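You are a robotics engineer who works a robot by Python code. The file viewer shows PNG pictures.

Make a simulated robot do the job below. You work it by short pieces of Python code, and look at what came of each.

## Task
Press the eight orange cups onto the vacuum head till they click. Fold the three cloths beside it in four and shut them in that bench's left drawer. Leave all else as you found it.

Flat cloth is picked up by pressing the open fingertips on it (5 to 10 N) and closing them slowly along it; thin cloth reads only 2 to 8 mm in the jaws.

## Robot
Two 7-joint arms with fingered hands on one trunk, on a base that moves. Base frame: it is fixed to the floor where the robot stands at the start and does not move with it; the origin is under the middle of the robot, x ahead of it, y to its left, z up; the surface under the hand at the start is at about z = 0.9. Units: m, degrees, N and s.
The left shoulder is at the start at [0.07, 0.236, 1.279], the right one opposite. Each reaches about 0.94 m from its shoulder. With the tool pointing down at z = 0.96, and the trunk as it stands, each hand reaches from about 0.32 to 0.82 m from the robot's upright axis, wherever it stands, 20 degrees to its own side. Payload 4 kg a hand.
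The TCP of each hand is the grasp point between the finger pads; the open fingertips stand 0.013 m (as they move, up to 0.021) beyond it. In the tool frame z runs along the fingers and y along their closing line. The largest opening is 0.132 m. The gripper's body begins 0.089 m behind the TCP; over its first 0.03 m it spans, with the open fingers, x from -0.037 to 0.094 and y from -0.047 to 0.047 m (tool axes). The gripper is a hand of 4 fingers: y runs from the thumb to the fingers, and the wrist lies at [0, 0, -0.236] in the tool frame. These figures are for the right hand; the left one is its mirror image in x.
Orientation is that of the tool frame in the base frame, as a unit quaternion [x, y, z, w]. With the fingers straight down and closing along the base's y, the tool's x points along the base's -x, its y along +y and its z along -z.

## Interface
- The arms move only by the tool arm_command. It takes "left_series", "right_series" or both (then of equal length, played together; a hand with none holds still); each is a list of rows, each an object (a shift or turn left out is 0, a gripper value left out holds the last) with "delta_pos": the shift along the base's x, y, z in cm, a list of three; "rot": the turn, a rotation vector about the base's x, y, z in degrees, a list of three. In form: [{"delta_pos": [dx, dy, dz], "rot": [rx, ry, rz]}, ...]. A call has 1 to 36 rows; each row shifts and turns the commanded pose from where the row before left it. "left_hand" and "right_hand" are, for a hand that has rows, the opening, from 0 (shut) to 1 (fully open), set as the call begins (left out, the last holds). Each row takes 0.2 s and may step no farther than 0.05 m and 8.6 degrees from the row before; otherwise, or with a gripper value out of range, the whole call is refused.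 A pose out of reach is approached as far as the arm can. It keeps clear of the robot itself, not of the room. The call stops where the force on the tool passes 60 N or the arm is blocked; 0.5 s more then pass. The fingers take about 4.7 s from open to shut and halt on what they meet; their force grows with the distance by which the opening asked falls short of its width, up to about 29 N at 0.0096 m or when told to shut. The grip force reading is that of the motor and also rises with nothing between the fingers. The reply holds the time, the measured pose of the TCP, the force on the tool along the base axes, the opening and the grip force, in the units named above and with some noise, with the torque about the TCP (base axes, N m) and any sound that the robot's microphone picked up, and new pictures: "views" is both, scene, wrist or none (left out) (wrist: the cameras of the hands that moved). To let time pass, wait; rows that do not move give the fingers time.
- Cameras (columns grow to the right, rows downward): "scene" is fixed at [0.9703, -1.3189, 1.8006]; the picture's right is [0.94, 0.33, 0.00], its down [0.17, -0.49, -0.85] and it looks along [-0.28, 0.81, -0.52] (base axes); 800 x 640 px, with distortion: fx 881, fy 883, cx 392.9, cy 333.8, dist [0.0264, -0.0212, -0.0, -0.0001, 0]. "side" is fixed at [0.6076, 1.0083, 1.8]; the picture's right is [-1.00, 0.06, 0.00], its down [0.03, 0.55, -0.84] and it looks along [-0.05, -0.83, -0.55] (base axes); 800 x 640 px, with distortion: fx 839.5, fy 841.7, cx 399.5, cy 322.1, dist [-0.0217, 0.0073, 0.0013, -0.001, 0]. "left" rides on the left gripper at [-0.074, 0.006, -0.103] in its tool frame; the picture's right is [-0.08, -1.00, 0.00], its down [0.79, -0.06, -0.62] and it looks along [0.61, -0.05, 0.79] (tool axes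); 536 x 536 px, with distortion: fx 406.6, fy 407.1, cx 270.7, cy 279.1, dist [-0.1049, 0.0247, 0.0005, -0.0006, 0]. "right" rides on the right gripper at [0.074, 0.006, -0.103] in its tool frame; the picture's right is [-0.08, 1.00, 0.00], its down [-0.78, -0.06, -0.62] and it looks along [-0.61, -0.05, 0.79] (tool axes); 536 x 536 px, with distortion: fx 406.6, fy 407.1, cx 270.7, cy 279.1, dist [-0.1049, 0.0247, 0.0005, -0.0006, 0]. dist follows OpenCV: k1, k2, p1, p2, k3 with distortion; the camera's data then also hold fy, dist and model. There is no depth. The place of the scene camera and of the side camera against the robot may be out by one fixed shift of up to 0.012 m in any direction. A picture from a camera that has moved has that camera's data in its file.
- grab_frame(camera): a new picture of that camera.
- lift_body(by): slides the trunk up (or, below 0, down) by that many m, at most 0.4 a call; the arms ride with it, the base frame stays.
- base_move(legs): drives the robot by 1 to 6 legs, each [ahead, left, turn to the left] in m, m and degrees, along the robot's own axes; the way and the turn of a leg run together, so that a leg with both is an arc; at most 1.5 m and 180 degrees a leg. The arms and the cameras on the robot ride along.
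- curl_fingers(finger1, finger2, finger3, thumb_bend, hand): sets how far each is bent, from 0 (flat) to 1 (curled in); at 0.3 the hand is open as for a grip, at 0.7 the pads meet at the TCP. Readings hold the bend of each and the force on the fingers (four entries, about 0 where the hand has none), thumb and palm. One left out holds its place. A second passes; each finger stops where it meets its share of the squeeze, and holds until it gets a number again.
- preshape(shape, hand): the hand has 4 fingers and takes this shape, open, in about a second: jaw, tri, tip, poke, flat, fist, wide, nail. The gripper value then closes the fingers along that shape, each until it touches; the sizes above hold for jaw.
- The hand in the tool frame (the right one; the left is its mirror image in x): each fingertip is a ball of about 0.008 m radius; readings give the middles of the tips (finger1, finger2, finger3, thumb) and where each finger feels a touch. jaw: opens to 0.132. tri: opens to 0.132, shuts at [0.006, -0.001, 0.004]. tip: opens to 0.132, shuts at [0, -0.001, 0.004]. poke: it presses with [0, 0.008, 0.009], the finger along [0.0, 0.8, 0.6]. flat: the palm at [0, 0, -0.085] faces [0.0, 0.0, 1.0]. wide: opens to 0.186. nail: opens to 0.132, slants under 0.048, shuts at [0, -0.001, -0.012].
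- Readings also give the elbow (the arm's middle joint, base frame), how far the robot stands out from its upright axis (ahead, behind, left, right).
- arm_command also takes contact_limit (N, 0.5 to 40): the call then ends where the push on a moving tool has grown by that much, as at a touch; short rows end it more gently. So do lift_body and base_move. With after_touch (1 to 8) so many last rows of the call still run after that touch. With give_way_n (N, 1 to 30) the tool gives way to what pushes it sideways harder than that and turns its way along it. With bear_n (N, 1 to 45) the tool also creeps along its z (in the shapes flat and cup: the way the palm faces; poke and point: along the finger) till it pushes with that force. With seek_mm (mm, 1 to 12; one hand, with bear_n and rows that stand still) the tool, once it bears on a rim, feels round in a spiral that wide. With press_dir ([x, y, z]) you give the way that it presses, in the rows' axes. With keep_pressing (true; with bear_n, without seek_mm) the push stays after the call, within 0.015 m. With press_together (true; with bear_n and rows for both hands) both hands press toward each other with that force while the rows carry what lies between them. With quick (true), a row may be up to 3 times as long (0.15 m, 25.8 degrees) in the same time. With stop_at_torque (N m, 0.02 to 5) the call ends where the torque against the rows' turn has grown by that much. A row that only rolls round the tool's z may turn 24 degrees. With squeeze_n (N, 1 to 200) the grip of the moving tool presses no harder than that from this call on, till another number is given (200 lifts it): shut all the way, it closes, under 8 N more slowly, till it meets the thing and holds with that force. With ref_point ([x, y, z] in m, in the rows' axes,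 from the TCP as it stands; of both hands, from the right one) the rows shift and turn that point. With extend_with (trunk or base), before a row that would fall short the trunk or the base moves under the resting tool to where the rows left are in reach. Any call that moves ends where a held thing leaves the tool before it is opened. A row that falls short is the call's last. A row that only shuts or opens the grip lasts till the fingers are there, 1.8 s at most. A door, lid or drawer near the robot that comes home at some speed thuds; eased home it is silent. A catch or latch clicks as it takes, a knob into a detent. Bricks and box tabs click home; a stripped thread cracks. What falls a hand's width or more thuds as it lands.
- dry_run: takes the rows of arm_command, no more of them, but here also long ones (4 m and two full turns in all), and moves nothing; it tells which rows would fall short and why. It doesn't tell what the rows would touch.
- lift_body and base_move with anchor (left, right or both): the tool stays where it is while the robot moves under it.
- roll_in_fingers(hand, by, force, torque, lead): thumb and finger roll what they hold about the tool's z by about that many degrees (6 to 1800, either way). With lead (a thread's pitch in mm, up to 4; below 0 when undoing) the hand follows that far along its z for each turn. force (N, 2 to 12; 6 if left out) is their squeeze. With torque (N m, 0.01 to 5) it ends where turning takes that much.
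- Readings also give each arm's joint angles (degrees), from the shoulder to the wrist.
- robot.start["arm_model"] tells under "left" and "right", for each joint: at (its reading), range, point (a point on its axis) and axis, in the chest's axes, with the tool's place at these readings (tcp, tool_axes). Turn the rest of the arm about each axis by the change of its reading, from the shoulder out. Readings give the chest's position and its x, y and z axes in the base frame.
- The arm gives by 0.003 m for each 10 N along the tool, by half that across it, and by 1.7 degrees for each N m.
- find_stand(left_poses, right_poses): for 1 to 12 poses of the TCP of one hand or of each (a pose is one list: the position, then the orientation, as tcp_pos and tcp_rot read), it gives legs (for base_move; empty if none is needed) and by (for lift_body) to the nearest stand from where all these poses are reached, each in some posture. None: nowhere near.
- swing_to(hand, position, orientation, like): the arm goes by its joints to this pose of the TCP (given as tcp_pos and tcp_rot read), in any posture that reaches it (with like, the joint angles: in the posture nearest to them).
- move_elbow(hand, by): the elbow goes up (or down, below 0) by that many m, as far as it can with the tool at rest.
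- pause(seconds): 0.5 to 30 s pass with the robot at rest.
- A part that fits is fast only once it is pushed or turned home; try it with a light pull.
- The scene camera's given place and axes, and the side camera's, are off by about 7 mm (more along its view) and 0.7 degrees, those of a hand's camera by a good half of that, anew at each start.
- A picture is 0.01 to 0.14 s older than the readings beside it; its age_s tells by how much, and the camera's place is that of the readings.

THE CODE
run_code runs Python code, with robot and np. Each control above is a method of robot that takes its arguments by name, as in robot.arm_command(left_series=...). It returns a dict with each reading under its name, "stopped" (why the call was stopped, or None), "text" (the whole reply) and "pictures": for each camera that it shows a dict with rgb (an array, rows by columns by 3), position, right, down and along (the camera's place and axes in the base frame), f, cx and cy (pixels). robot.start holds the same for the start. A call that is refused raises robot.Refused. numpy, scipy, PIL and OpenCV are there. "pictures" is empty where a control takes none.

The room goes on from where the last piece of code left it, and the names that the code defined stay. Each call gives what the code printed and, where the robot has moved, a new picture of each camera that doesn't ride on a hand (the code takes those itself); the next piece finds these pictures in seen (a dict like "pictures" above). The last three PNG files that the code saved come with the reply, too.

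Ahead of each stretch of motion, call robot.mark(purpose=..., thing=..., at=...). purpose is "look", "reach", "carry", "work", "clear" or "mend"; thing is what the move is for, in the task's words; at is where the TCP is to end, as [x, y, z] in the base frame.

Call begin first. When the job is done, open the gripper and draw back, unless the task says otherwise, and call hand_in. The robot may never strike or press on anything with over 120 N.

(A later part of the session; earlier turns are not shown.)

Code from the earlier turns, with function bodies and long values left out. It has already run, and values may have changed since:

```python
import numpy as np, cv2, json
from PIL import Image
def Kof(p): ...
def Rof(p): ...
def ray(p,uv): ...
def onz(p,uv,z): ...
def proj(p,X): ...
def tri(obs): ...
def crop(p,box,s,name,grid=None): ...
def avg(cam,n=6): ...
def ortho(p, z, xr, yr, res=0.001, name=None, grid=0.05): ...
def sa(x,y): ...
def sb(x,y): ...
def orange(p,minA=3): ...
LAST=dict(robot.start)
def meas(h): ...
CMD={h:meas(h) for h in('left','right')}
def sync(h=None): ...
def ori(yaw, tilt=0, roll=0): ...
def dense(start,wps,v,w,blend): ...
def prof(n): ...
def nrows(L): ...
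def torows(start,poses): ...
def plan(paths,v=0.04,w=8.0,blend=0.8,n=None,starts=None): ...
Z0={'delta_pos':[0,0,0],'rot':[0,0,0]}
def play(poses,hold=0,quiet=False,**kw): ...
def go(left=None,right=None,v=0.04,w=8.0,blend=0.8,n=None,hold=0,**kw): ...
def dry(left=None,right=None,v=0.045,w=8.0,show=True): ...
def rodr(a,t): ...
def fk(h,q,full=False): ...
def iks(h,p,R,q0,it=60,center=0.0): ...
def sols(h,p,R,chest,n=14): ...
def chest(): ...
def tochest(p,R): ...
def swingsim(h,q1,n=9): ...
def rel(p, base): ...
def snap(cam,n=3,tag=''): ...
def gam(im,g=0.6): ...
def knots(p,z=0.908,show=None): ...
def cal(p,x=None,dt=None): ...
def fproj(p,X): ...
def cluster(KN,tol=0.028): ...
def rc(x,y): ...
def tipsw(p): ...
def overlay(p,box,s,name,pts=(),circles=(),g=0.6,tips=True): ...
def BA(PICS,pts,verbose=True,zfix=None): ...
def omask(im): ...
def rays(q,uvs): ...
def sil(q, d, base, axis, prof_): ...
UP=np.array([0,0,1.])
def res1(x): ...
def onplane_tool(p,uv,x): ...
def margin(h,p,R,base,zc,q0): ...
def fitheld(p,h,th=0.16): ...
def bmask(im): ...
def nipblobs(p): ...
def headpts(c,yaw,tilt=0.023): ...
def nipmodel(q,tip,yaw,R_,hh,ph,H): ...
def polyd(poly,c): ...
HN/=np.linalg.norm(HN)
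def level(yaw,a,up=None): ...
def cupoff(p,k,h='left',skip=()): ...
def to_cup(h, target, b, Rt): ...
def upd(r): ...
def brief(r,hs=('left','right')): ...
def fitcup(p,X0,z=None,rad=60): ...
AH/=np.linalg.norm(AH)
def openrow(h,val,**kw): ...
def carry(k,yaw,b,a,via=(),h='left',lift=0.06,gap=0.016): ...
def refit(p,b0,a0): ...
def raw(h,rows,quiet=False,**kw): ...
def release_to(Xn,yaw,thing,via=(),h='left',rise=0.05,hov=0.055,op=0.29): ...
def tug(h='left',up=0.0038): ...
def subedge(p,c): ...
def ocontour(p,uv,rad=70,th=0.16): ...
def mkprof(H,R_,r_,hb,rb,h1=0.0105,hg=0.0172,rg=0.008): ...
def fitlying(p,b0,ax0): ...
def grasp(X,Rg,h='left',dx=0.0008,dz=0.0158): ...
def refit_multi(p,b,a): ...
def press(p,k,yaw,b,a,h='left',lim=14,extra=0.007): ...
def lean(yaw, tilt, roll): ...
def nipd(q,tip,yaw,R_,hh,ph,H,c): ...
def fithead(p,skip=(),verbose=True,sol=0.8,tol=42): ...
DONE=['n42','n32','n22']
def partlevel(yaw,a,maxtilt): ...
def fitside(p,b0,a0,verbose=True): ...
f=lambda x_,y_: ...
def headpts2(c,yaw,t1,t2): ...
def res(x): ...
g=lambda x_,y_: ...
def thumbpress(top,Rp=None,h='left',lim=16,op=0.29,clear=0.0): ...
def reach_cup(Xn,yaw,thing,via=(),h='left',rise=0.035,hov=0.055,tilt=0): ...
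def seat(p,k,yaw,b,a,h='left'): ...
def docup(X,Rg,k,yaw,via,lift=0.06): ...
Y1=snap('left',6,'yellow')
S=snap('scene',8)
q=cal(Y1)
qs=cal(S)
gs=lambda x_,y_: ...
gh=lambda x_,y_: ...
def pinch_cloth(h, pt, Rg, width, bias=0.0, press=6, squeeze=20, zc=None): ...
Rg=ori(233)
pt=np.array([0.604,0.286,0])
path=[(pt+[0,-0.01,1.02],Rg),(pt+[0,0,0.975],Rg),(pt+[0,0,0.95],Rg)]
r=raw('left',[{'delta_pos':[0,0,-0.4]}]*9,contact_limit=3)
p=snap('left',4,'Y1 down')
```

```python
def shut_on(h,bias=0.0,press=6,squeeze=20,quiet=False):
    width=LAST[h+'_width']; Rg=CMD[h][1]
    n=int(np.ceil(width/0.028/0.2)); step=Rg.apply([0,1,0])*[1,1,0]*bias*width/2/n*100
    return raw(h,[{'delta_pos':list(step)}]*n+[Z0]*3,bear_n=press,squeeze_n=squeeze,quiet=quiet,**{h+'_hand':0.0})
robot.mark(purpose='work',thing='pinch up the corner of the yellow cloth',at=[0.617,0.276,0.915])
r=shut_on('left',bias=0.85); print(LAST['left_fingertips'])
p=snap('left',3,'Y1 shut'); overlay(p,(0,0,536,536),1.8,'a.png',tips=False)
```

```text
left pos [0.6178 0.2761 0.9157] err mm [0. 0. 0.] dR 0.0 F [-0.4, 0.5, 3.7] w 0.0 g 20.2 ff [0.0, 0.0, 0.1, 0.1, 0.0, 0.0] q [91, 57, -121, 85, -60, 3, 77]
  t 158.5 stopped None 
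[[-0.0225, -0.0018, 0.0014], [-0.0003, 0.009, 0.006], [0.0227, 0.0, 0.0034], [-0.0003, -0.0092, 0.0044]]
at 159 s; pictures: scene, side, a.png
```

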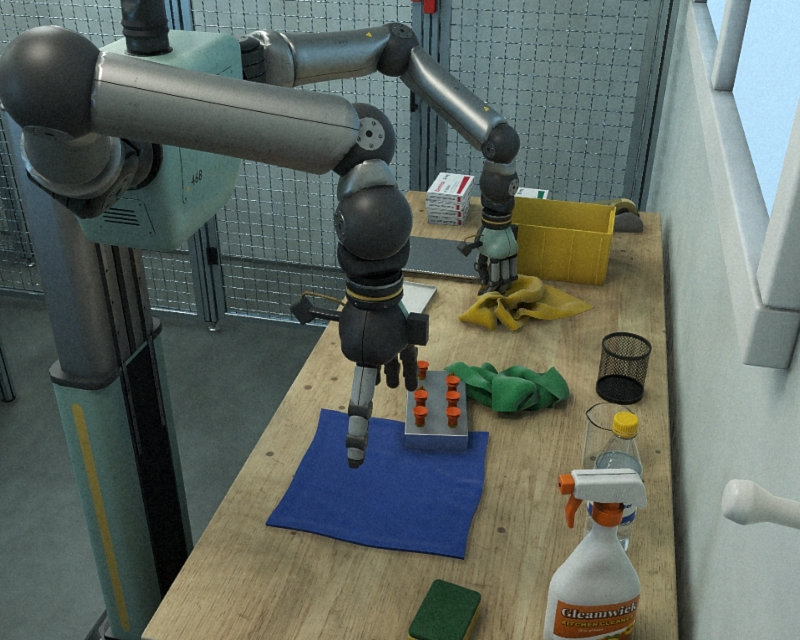

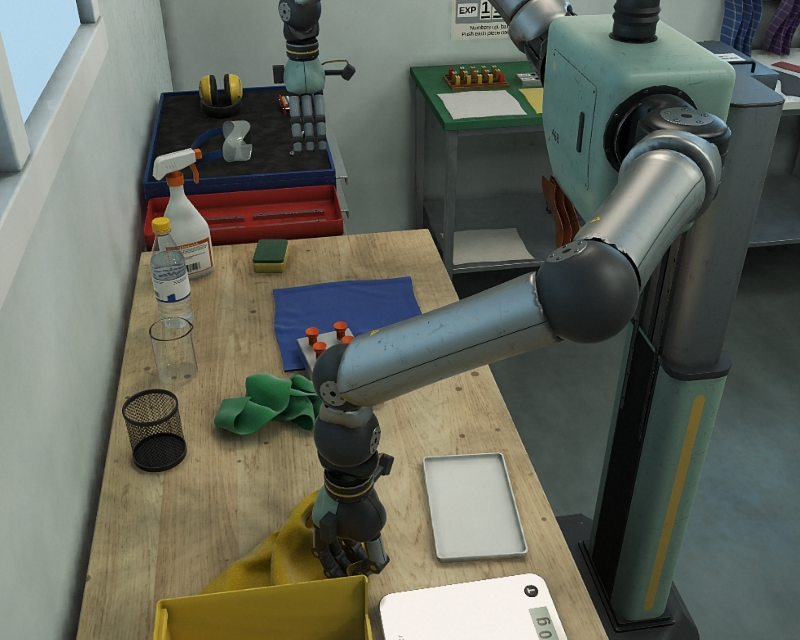

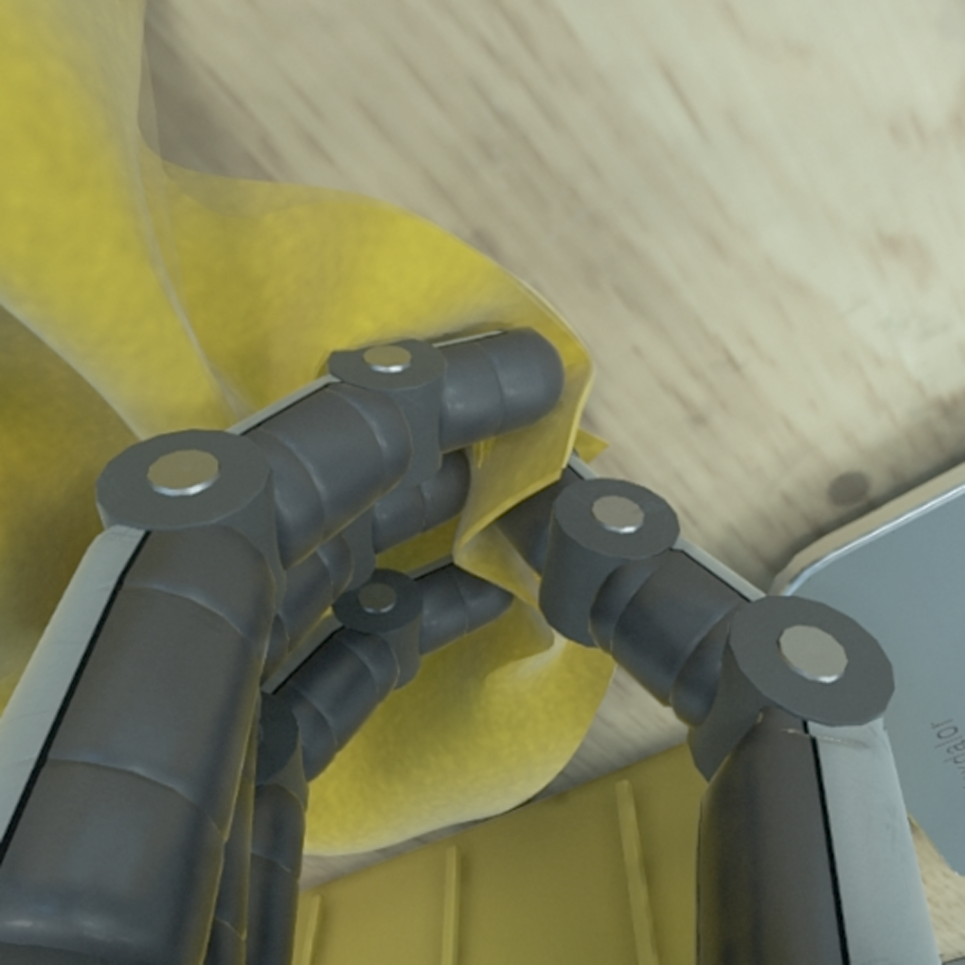

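```python
robot.mark(purpose='work',thing='lift the yellow cloth off the cups',at=[0.66,0.22,1.12])
path=[((0.624,0.286,0.96),None),((0.645,0.30,1.0),None),((0.66,0.285,1.05),ori(225)),((0.665,0.235,1.11),ori(210))]
r=dry(left=path,show=False); assert 'every row' in r['text'],r['text']
go(left=path,v=0.018)
p=snap('left',3,'Y1 lifted'); overlay(p,(0,0,536,536),1.8,'a.png',tips=False)
S=snap('scene',4); crop(gam(S['rgb'],0.8),(440,180,640,360),5,'b.png',10)
```

```text
left pos [0.6649 0.2344 1.1084] err mm [0.1 0.6 1.6] dR 0.3 F [-0.1, 0.2, -0.3] w 0.0 g 20.3 ff [0.1, 0.0, 0.1, 0.1, 0.0, 0.0] q [115, 51, -122, 88, -78, 16, 60]
  t 162.2 stopped None
at 163 s; pictures: scene, side, a.png, b.png
```

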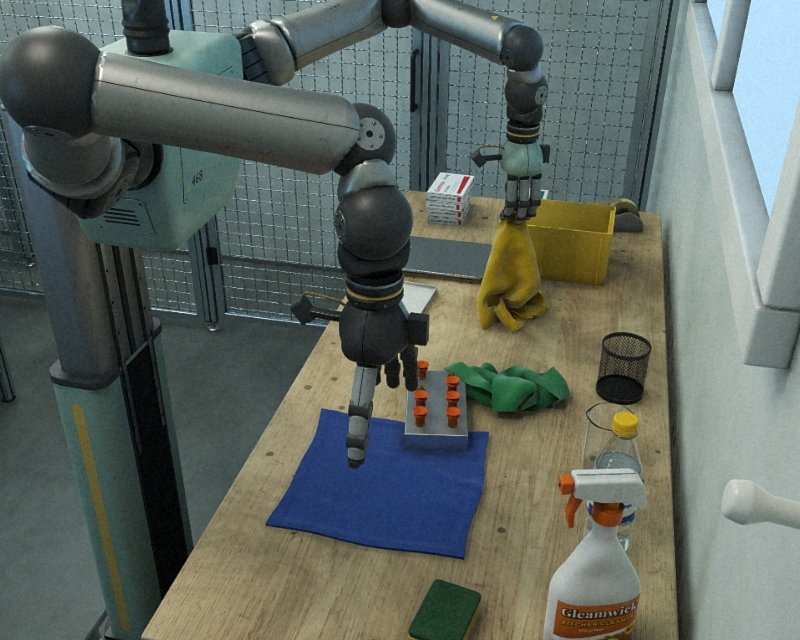

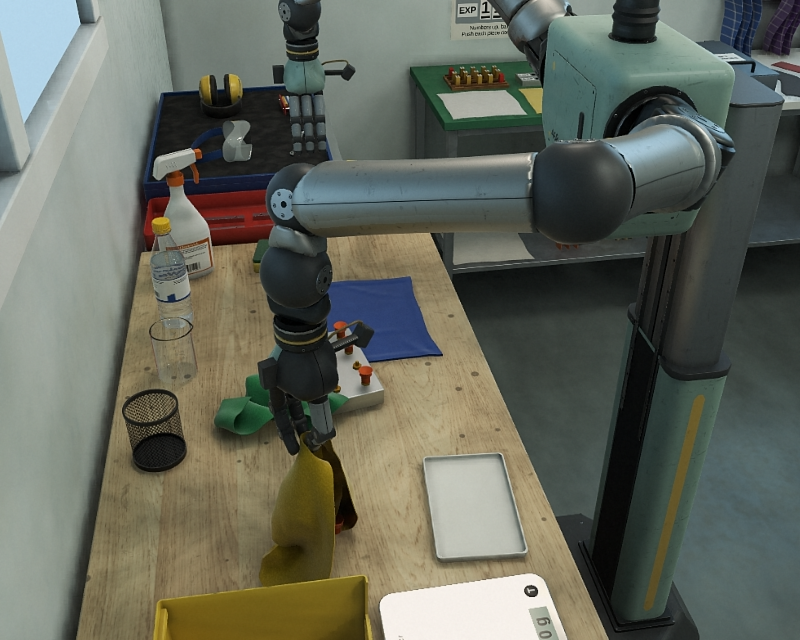

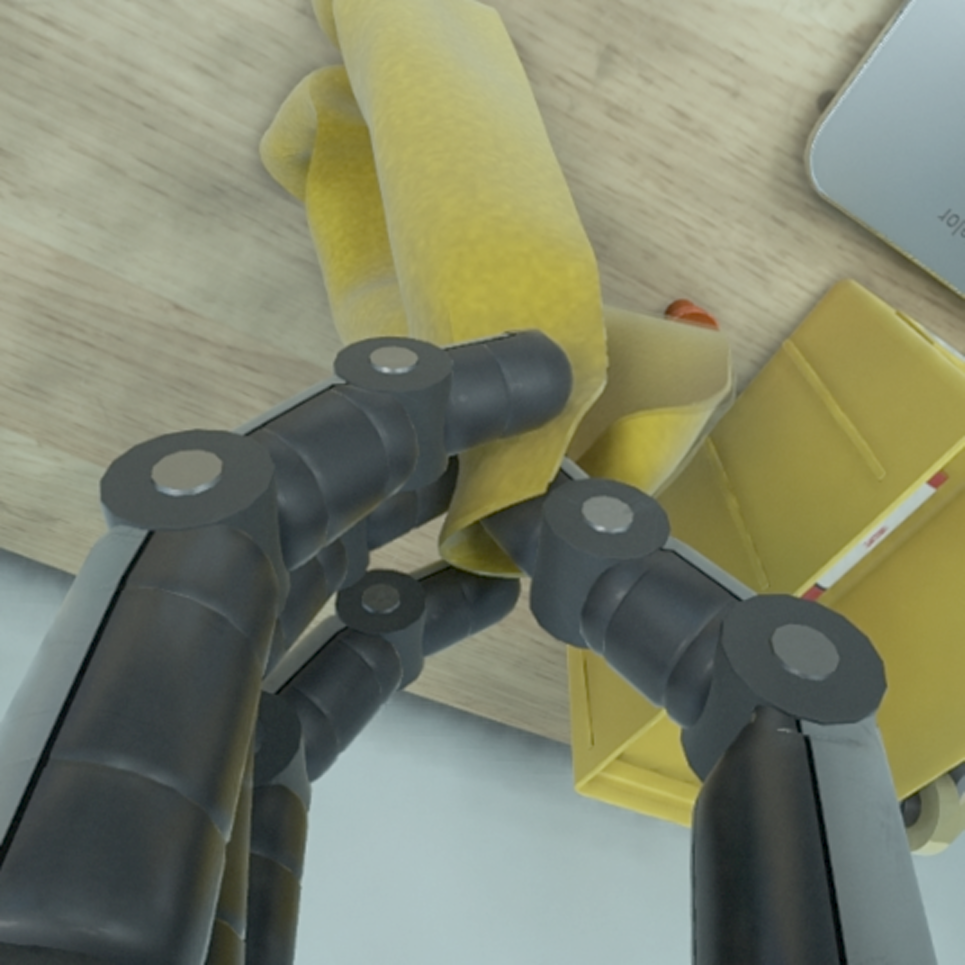

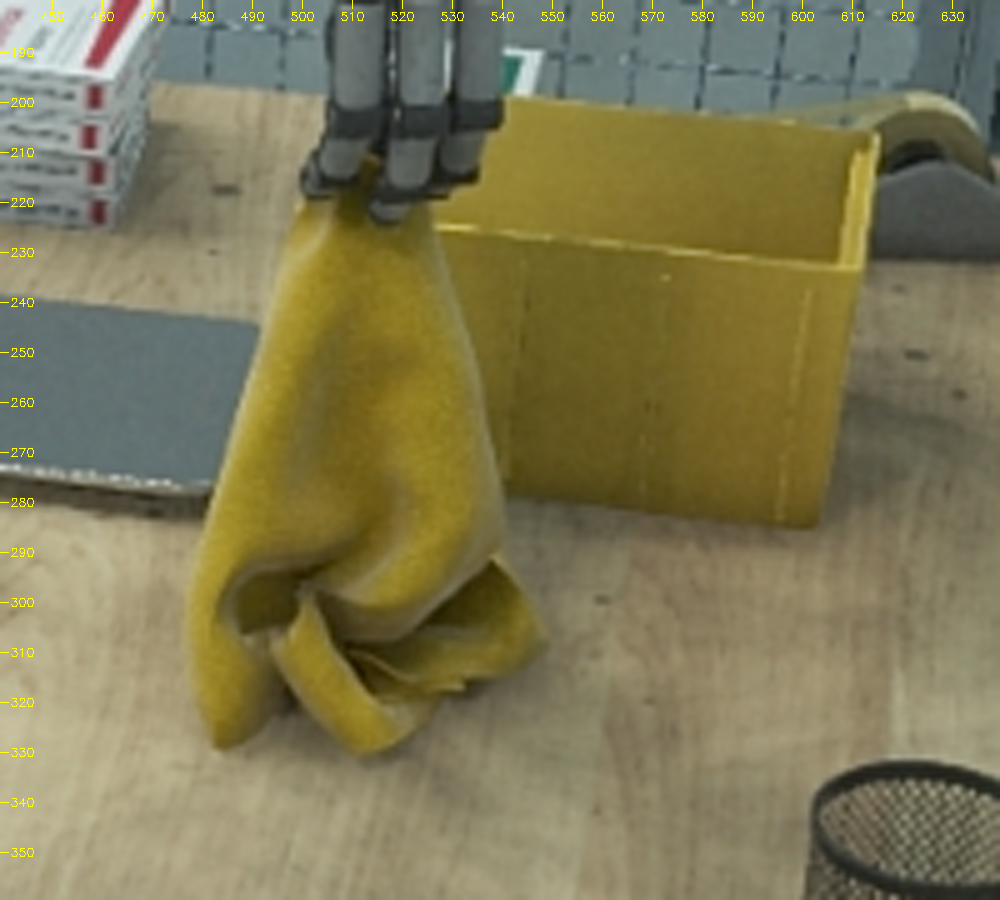

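```python
D=snap('side',8); crop(gam(D['rgb'],0.6),(240,420,400,600),6,'a.png',10)
print(onz(cal(D),(338,526),0.92).round(3), onz(cal(p),(385,176),0.912).round(3))
for tl in(20,35,50):
    path=[((0.66,0.21,1.2),lean(200,tl*0.5,0)),((0.655,0.2,1.31),lean(190,tl,0))]
    r=dry(left=path,show=False); print(tl,r['text'].split('\n')[0][:200])
```

```text
[0.64  0.201 0.92 ] [0.657 0.338 0.912]
20 every row is in reach
35 every row is in reach
50 every row is in reach
at 163 s; pictures: scene, side, a.png
```

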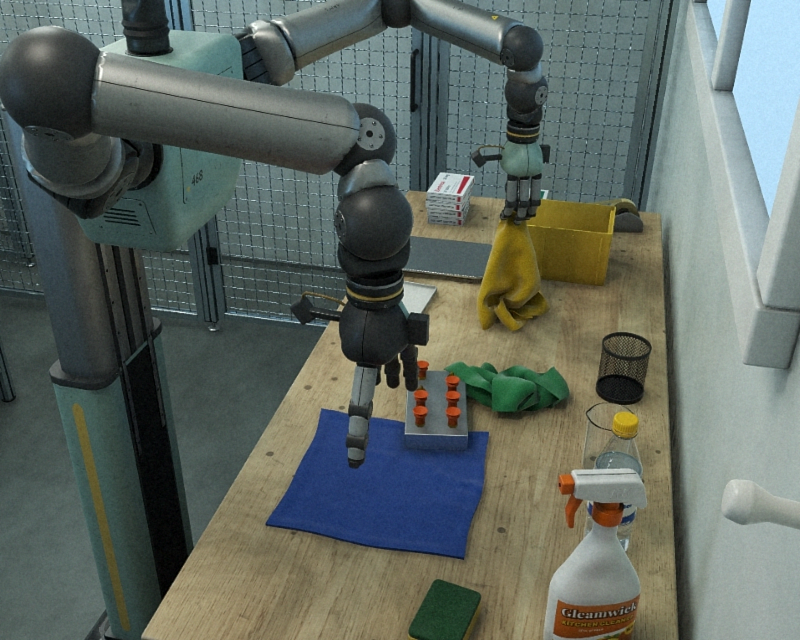

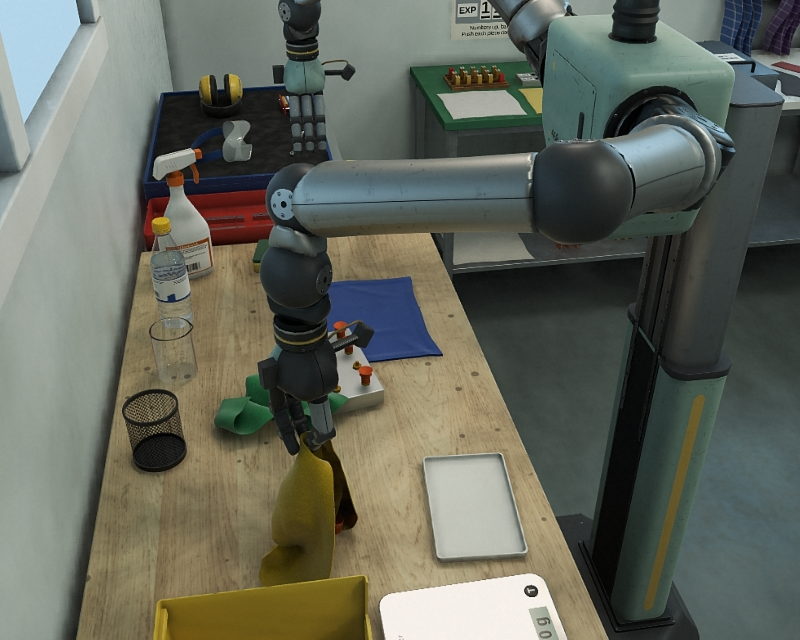

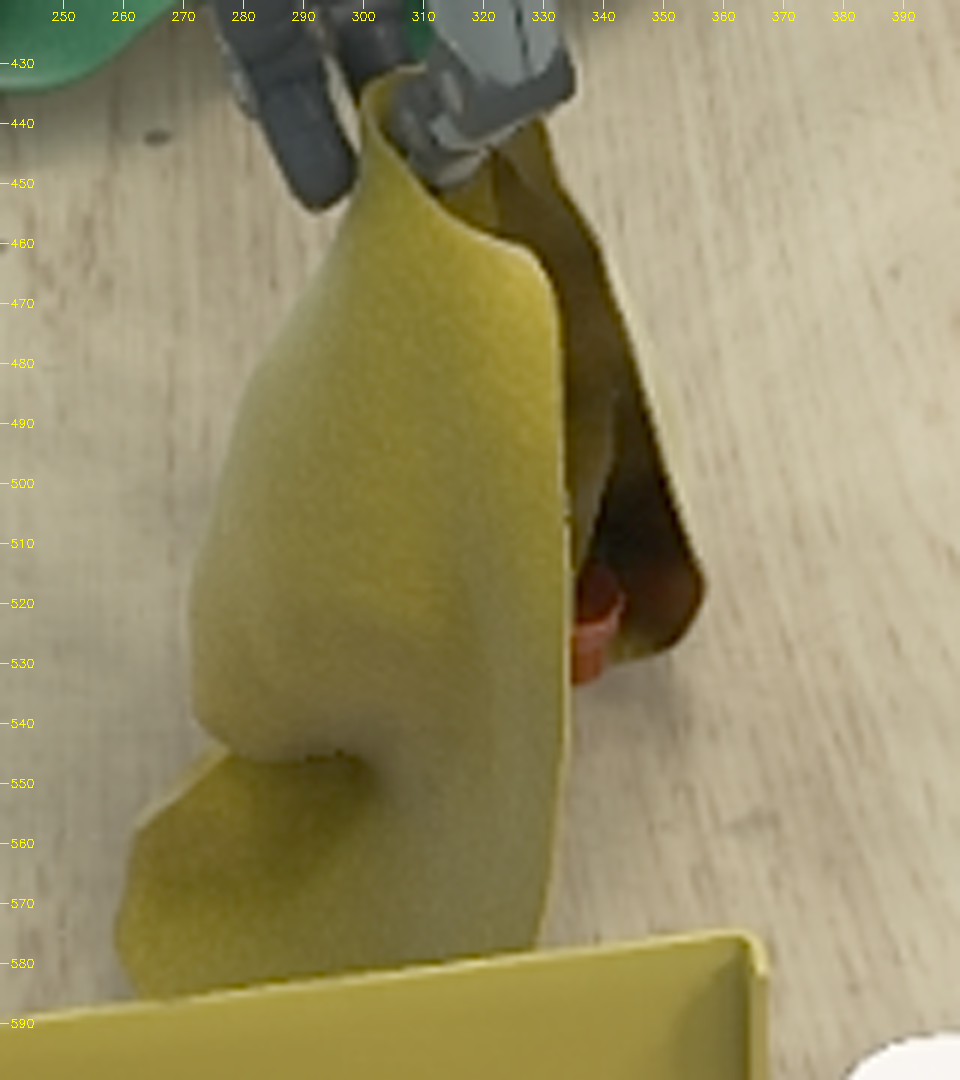

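```python
path=[((0.675,0.185,1.16),lean(205,8,0)),((0.69,0.13,1.23),lean(195,18,0)),((0.71,0.08,1.27),lean(190,25,0))]
r=dry(left=path,show=False); assert 'every row' in r['text'],r['text']
go(left=path,v=0.018,hold=2)
D=snap('side',4); S=snap('scene',4); crop(gam(D['rgb'],0.7),(190,280,410,600),3,'a.png',20); crop(gam(S['rgb'],0.8),(440,140,640,380),4,'b.png',20)
```

```text
left pos [0.7096 0.0799 1.2679] err mm [0.4 0.1 2.1] dR 0.3 F [-0.5, 0.5, -0.7] w 0.0 g 19.9 ff [0.0, 0.1, 0.0, 0.0, 0.1, 0.0] q [134, 41, -118, 110, -73, 8, 72]
  t 167.2 stopped None
at 169 s; pictures: scene, side, a.png, b.png
```

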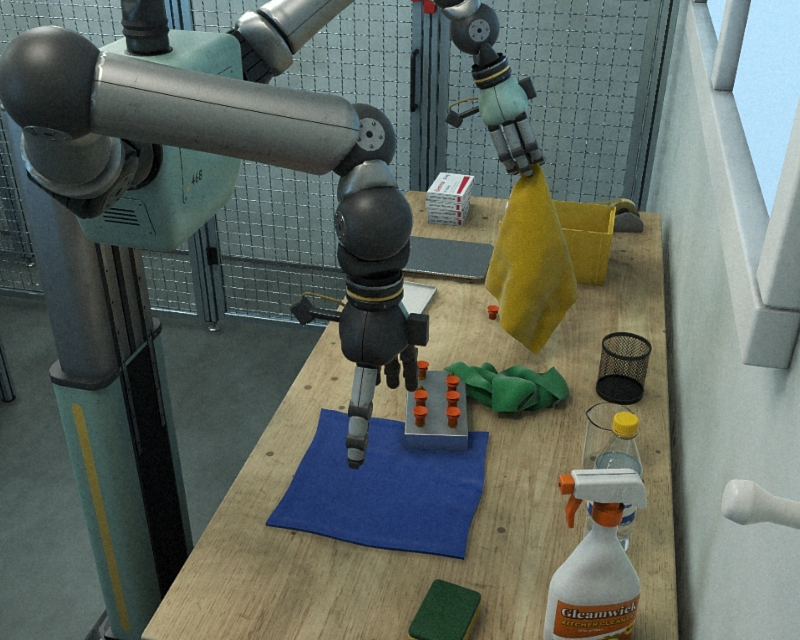

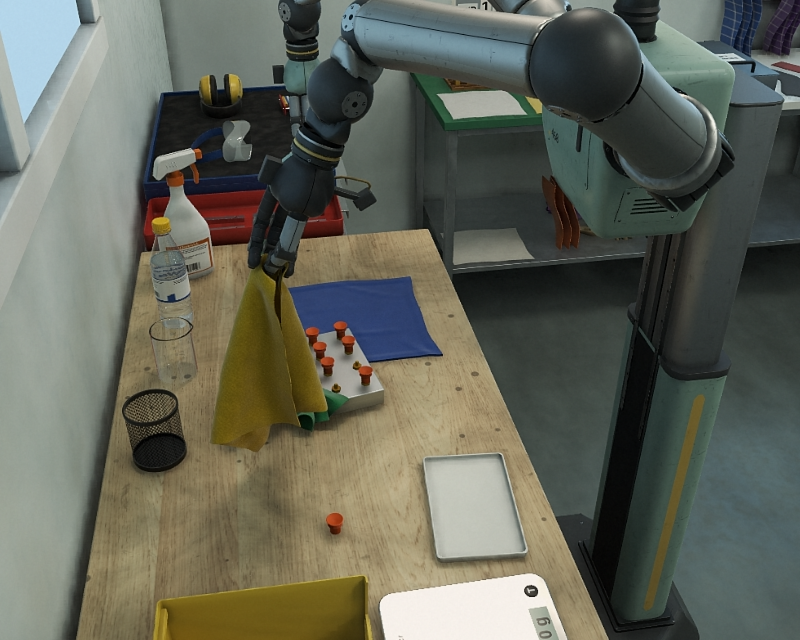

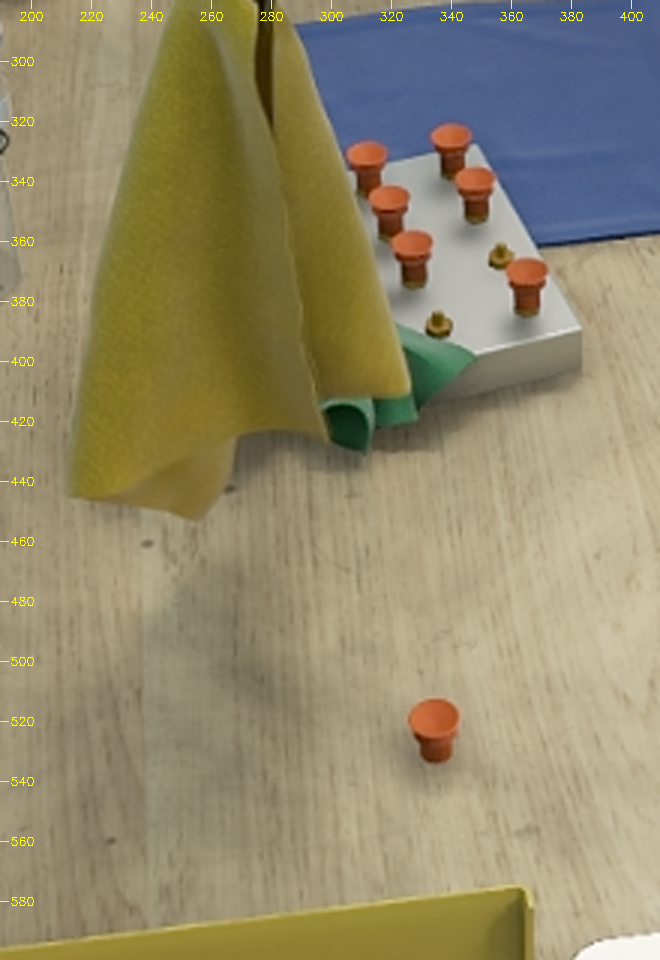

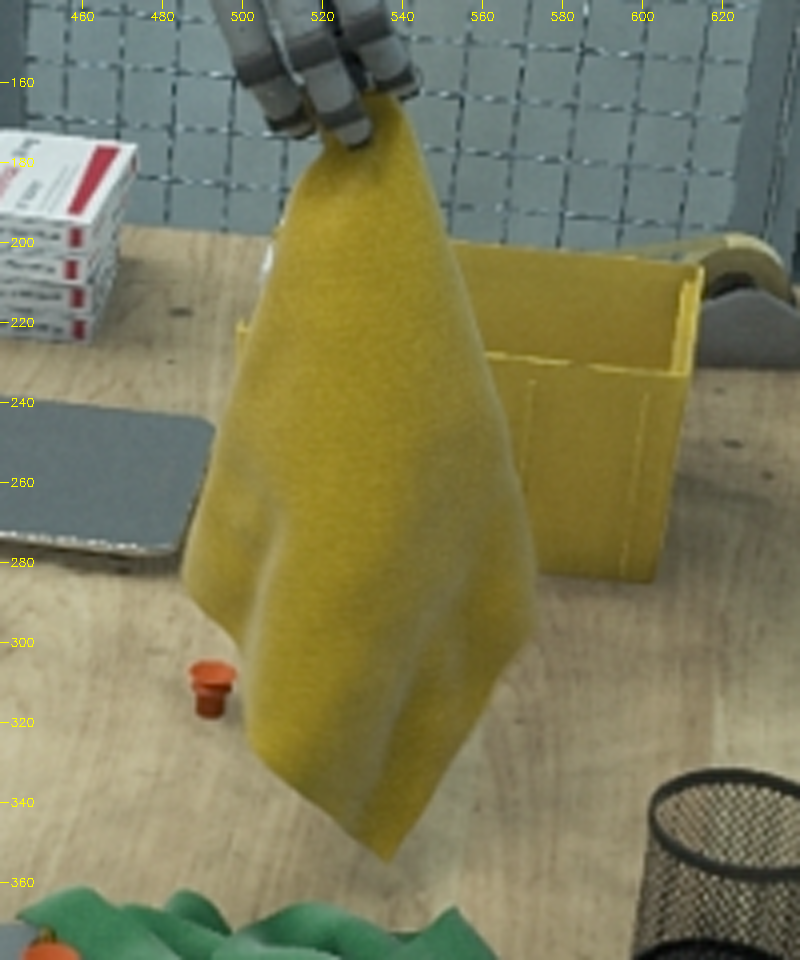

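```python
path=[((0.77,0.07,1.265),lean(150,22,0)),((0.76,0.065,1.22),lean(120,15,0)),((0.62,0.05,1.07),lean(105,0,0)),((0.50,0.035,0.975),ori(105)),((0.45,0.025,0.93),ori(105))]
r=dry(left=path,show=False); print(r['text'].split('\n')[0][:300]); assert 'every row' in r['text']
robot.mark(purpose='carry',thing='yellow cloth, out of the way of the cups',at=[0.45,0.025,0.93])
go(left=path,v=0.028,w=6,hold=1)
```

```text
every row is in reach
left pos [0.4503 0.0252 0.9284] err mm [-0.3 -0.2  1.6] dR 0.5 F [0.1, 0.1, -0.2] w 0.0 g 20.0 ff [0.0, 0.1, 0.0, 0.0, 0.1, 0.1] q [91, 42, -124, 131, -63, -20, 4]
  t 175.6 stopped None
at 176 s; pictures: scene, side
```

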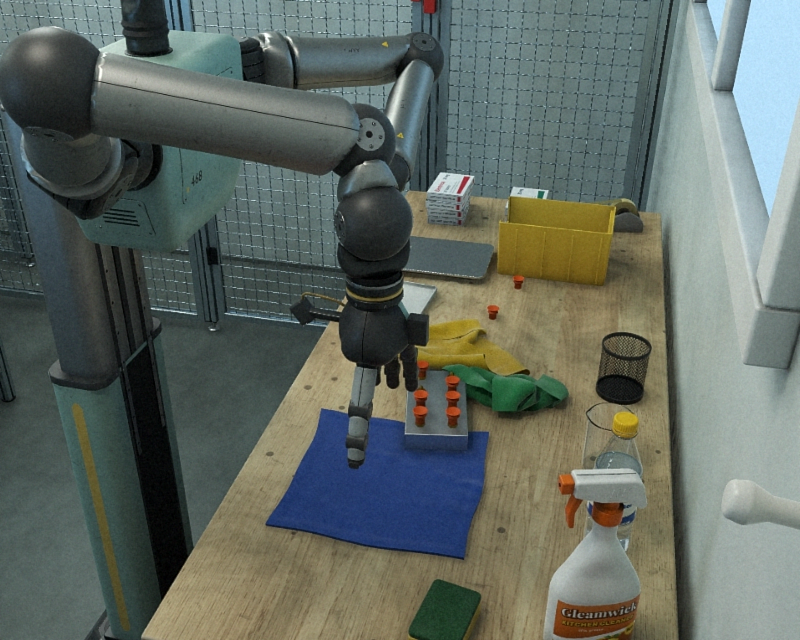

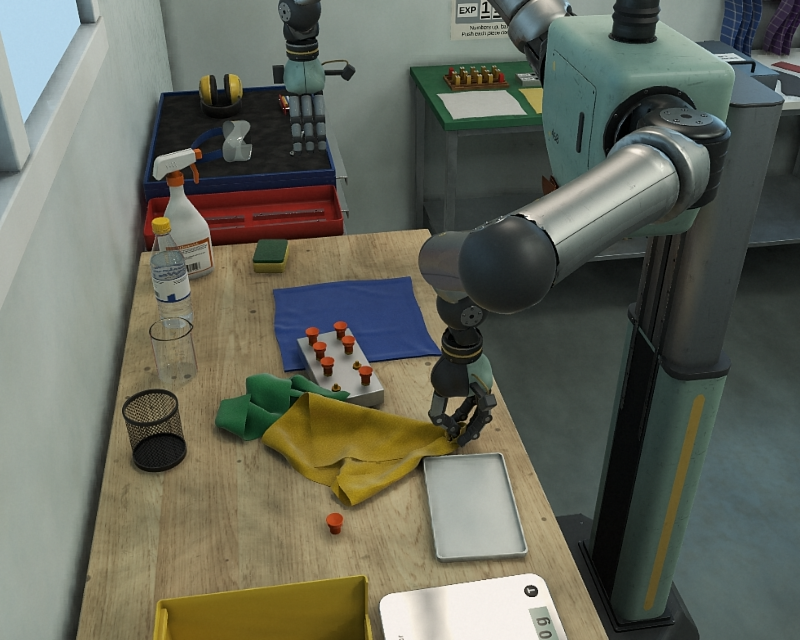

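```python
robot.mark(purpose='clear',thing='yellow cloth',at=[0.47,0.05,0.99])
openrow('left',0.25)
go(left=[((0.45,0.025,0.965),None),((0.50,0.08,1.02),ori(108))],v=0.035,quiet=True)
r=upd(robot.preshape(shape='tip',hand='left'))
S=snap('scene',6); D=snap('side',6)
XS=[c for c,s in orange(S) if 480<c[0]<530 and 270<c[1]<320]; XD=[c for c,s in orange(D) if c[1]>500]; print(XS,XD)
Gc=onz(cal(S),XS[0]-[0,0.7],0.924); Hc=onz(cal(D),XD[0]-[0,2],0.924); print(Gc,Hc)
H_=Hc+[0.001,0.004,0]; Rg=level(100,AH,UP)
robot.mark(purpose='reach',thing='orange cup that was under the yellow cloth',at=[H_[0],H_[1],0.917])
go(left=[((H_[0]-0.01,H_[1]-0.01,1.01),Rg),((H_[0],H_[1],0.956),Rg)],n=15,left_hand=0.29,hold=1)
p=snap('left',4,'hover'); X=fitcup(p,H_); overlay(p,(0,0,536,536),1.6,'a.png',circles=[(X+[0,0,0.023],0.012),(X,0.0073)])
```

```text
[array([517.5, 278.9]), array([492.1, 308.9])] [array([334.6, 520.1])]
[0.66486348 0.32842128 0.924     ] [0.64467752 0.18929019 0.924     ]
left pos [0.6449 0.193  0.9542] err mm [0.8 0.3 1.8] dR 0.4 F [0.1, 0.2, -0.1] w 0.0381 g 0.0 ff [0.0, 0.0, 0.1, 0.1, 0.1, 0.1] q [96, 45, -123, 85, -65, 10, -45]
  t 183.5 stopped None 
cup at [0.6438 0.1923 0.9011] res 0.036 vs guess mm [-1.8 -1.   0.1]
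at 184 s; pictures: scene, side, a.png
```

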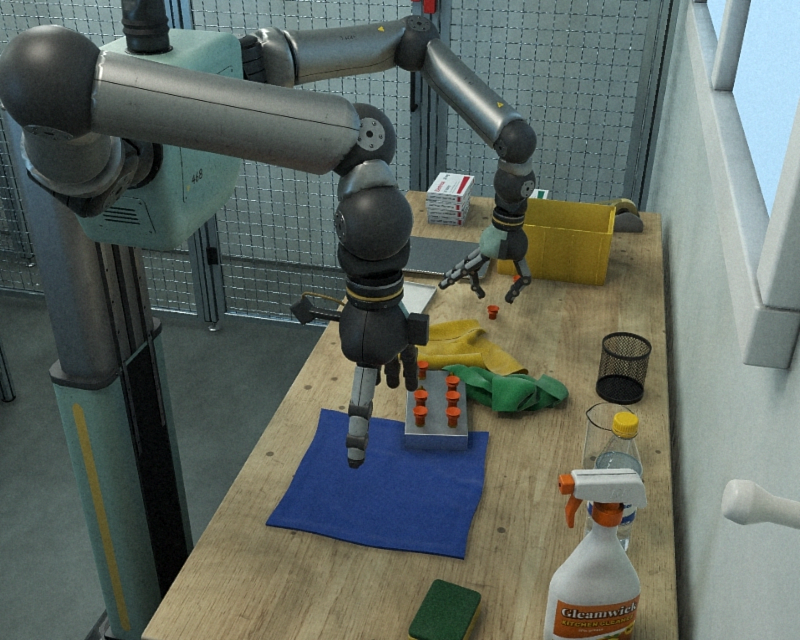

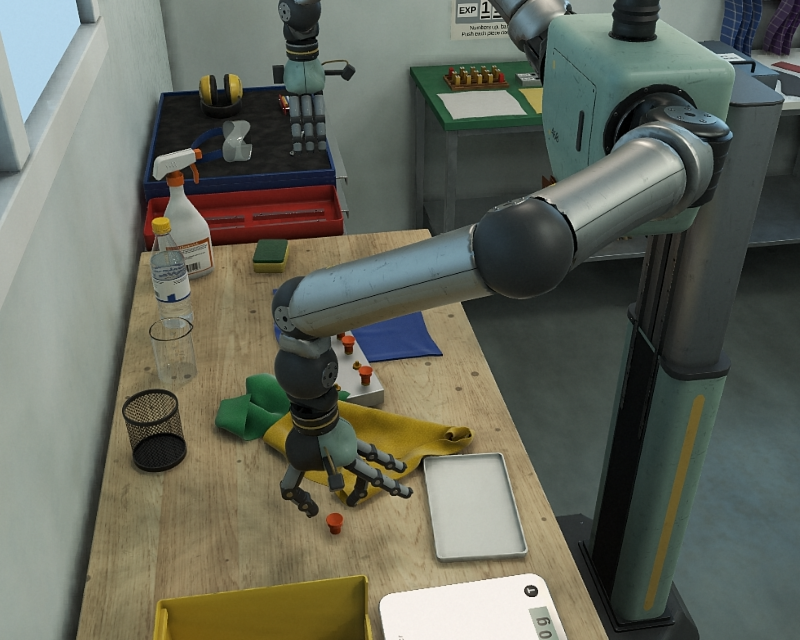

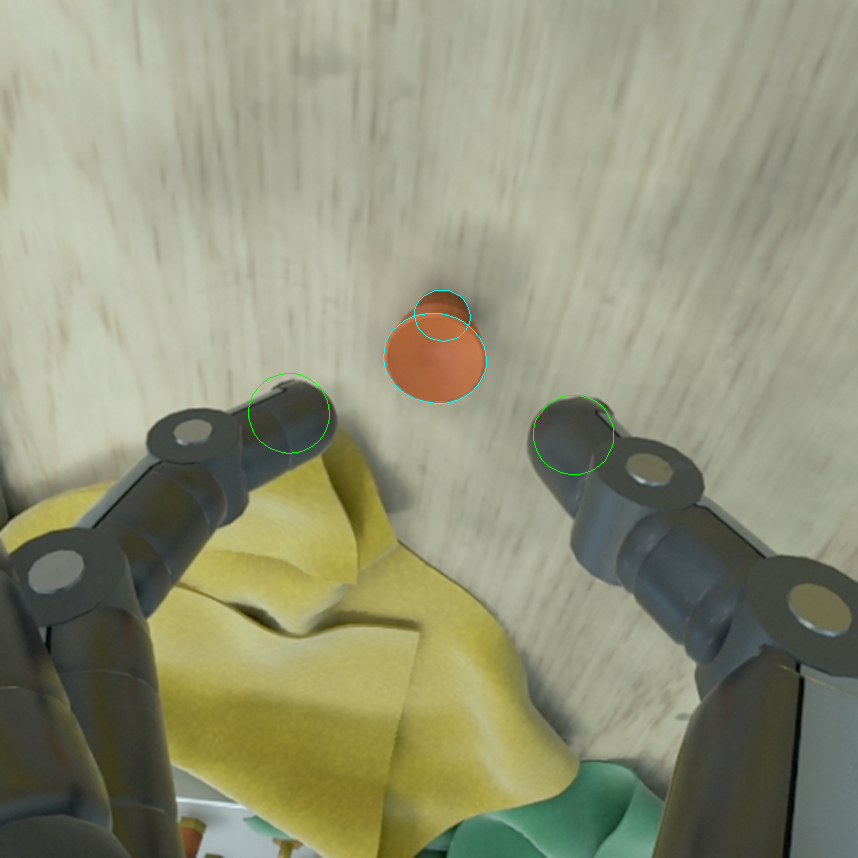

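```python
pg,b,a,e=grasp(X,Rg)
assert e<0.15 and 0.009<LAST['left_width']<0.02
ph=carry('n12',135,b,a,lift=0.075,via=[((0.645,0.0,1.02),None)],gap=0.022)
x,use=fithead(ph); N=headpts(x[:3],x[3]); overlay(ph,(0,0,536,536),1.8,'a.png',pts=list(N.values()),tips=False)
```

```text
cup at [0.6439 0.1923 0.9013] res 0.032 vs guess mm [ 0.  -0.   0.2]
pinch level in tool [ 0.0009 -0.0017  0.005 ] F [0.2, 0.2, -0.1]
left pos [0.6425 0.1929 0.9175] err mm [0.8 0.3 1.4] dR 0.4 F [0.3, 0.1, -0.3] w 0.015 g 6.8 ff [0.0, 5.3, 0.0, 0.1, 5.7, 0.1] q [92, 44, -123, 82, -62, 9, -46]
  t 187.4 stopped None 
held [ 0.0008 -0.0016  0.0145] [-0.001 -0.002 -1.   ] 0.035
left pos [ 0.6424 -0.0847  0.9807] err mm [ 0.3 -0.1  1.2] dR 0.3 F [-0.4, 0.2, -0.1] w 0.015 g 6.4 ff [0.0, 5.3, 0.0, 0.1, 5.7, 0.0] q [93, 20, -110, 95, -70, 2, 25]
  t 191.5 stopped None 
head ['n12', 'n21'] [ 0.6375 -0.1581  0.9473  0.2971] res px 0.51
at 192 s; pictures: scene, side, a.png
```

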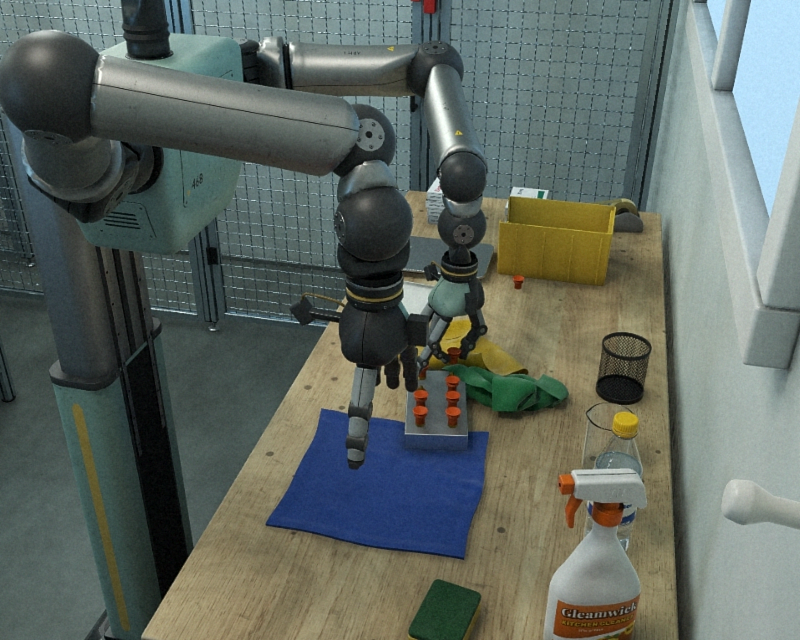

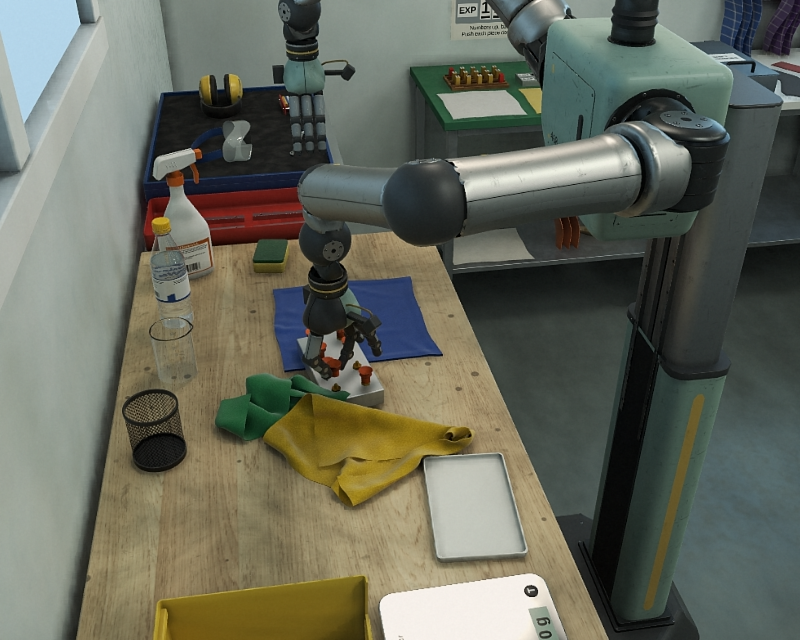

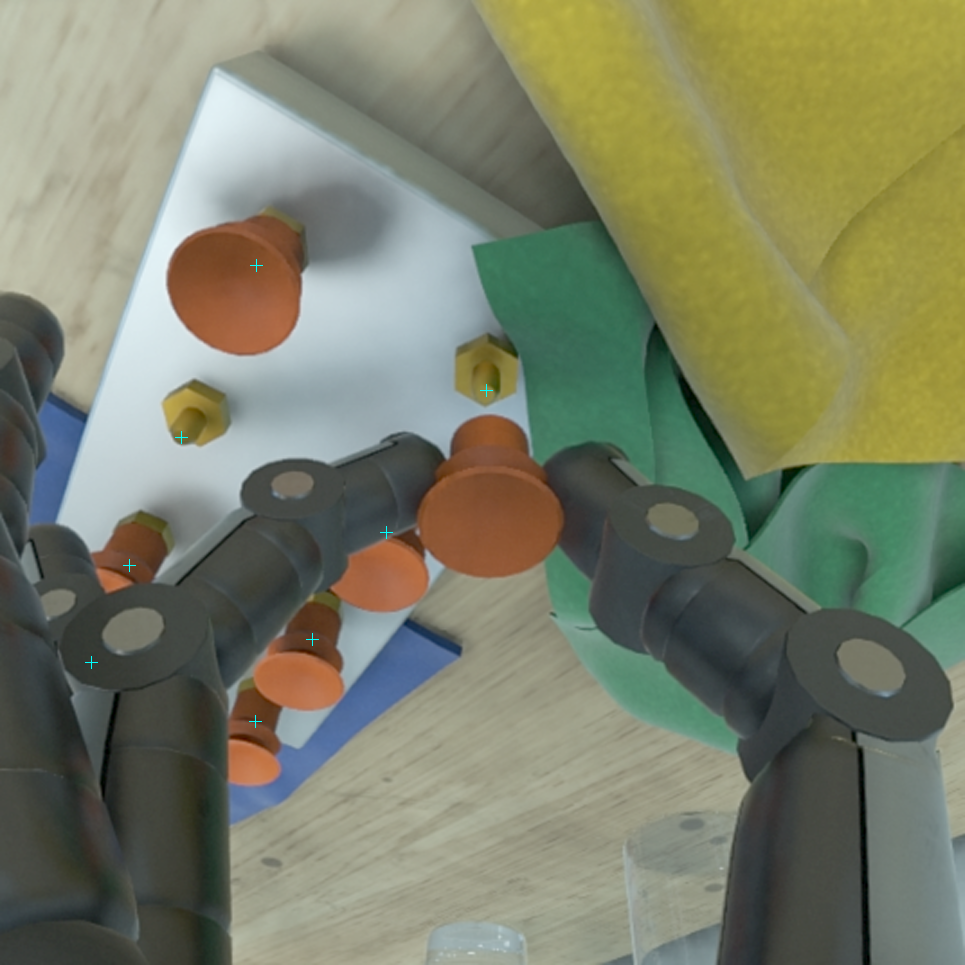

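```python
pp,tip,off=seat(ph,'n12',135,b,a)
Image.fromarray(np.hstack([overlay(p_,(120,100,420,400),1.6,None,tips=False) for p_ in(ph,pp)])).save('a.png')
assert off[2]<-0.003 and np.abs(off[:2]).max()<0.003
r=thumbpress(tip+HN*0.0165,Rp=level(135,AH),op=0.26)
if 'snap' in r['text']: DONE.append('n12')
p=snap('left',3,'pressed')
Image.fromarray(np.hstack([overlay(p_,(120,100,420,400),1.5,None,tips=False) for p_ in(ph,pp,p)])).save('a.png')
q=cal(Y1); print('bin foot',[onz(q,uv,0.901).round(3) for uv in[(492,143),(452,278)]]); print('bin top',tri([(cal(S),(499,221)),(cal(D),(366,576))]))
```

```text
head ['n12', 'n21'] [ 0.6375 -0.1581  0.9473  0.2971] res px 0.51
cup [ 0.0004 -0.0015  0.0151] [ 0.001 -0.004 -1.   ] 440 0.05 bottom-tip mm [ 1.5  0.2 20.1]
left pos [ 0.6412 -0.0852  0.9537] err mm [-0.1 -0.   1.1] dR 0.3 F [-0.1, -0.2, 1.6] w 0.0129 g 7.7 ff [0.1, 5.1, 0.0, 0.0, 5.2, 0.0] q [91, 19, -111, 93, -68, 0, 24]
  t 193.8 stopped None 
dz -0.0102
placed: bottom-tip mm [2.  0.3 0. ] 396
Traceback (most recent call last):
  File "code70", line 4, in <module>
    assert off[2]<-0.003 and np.abs(off[:2]).max()<0.003
           ^^^^^^^^^^^^^^^^^^^^^^^^^^^^^^^^^^^^^^^^^^^^^
AssertionError
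at 194 s; pictures: scene, side, a.png
```

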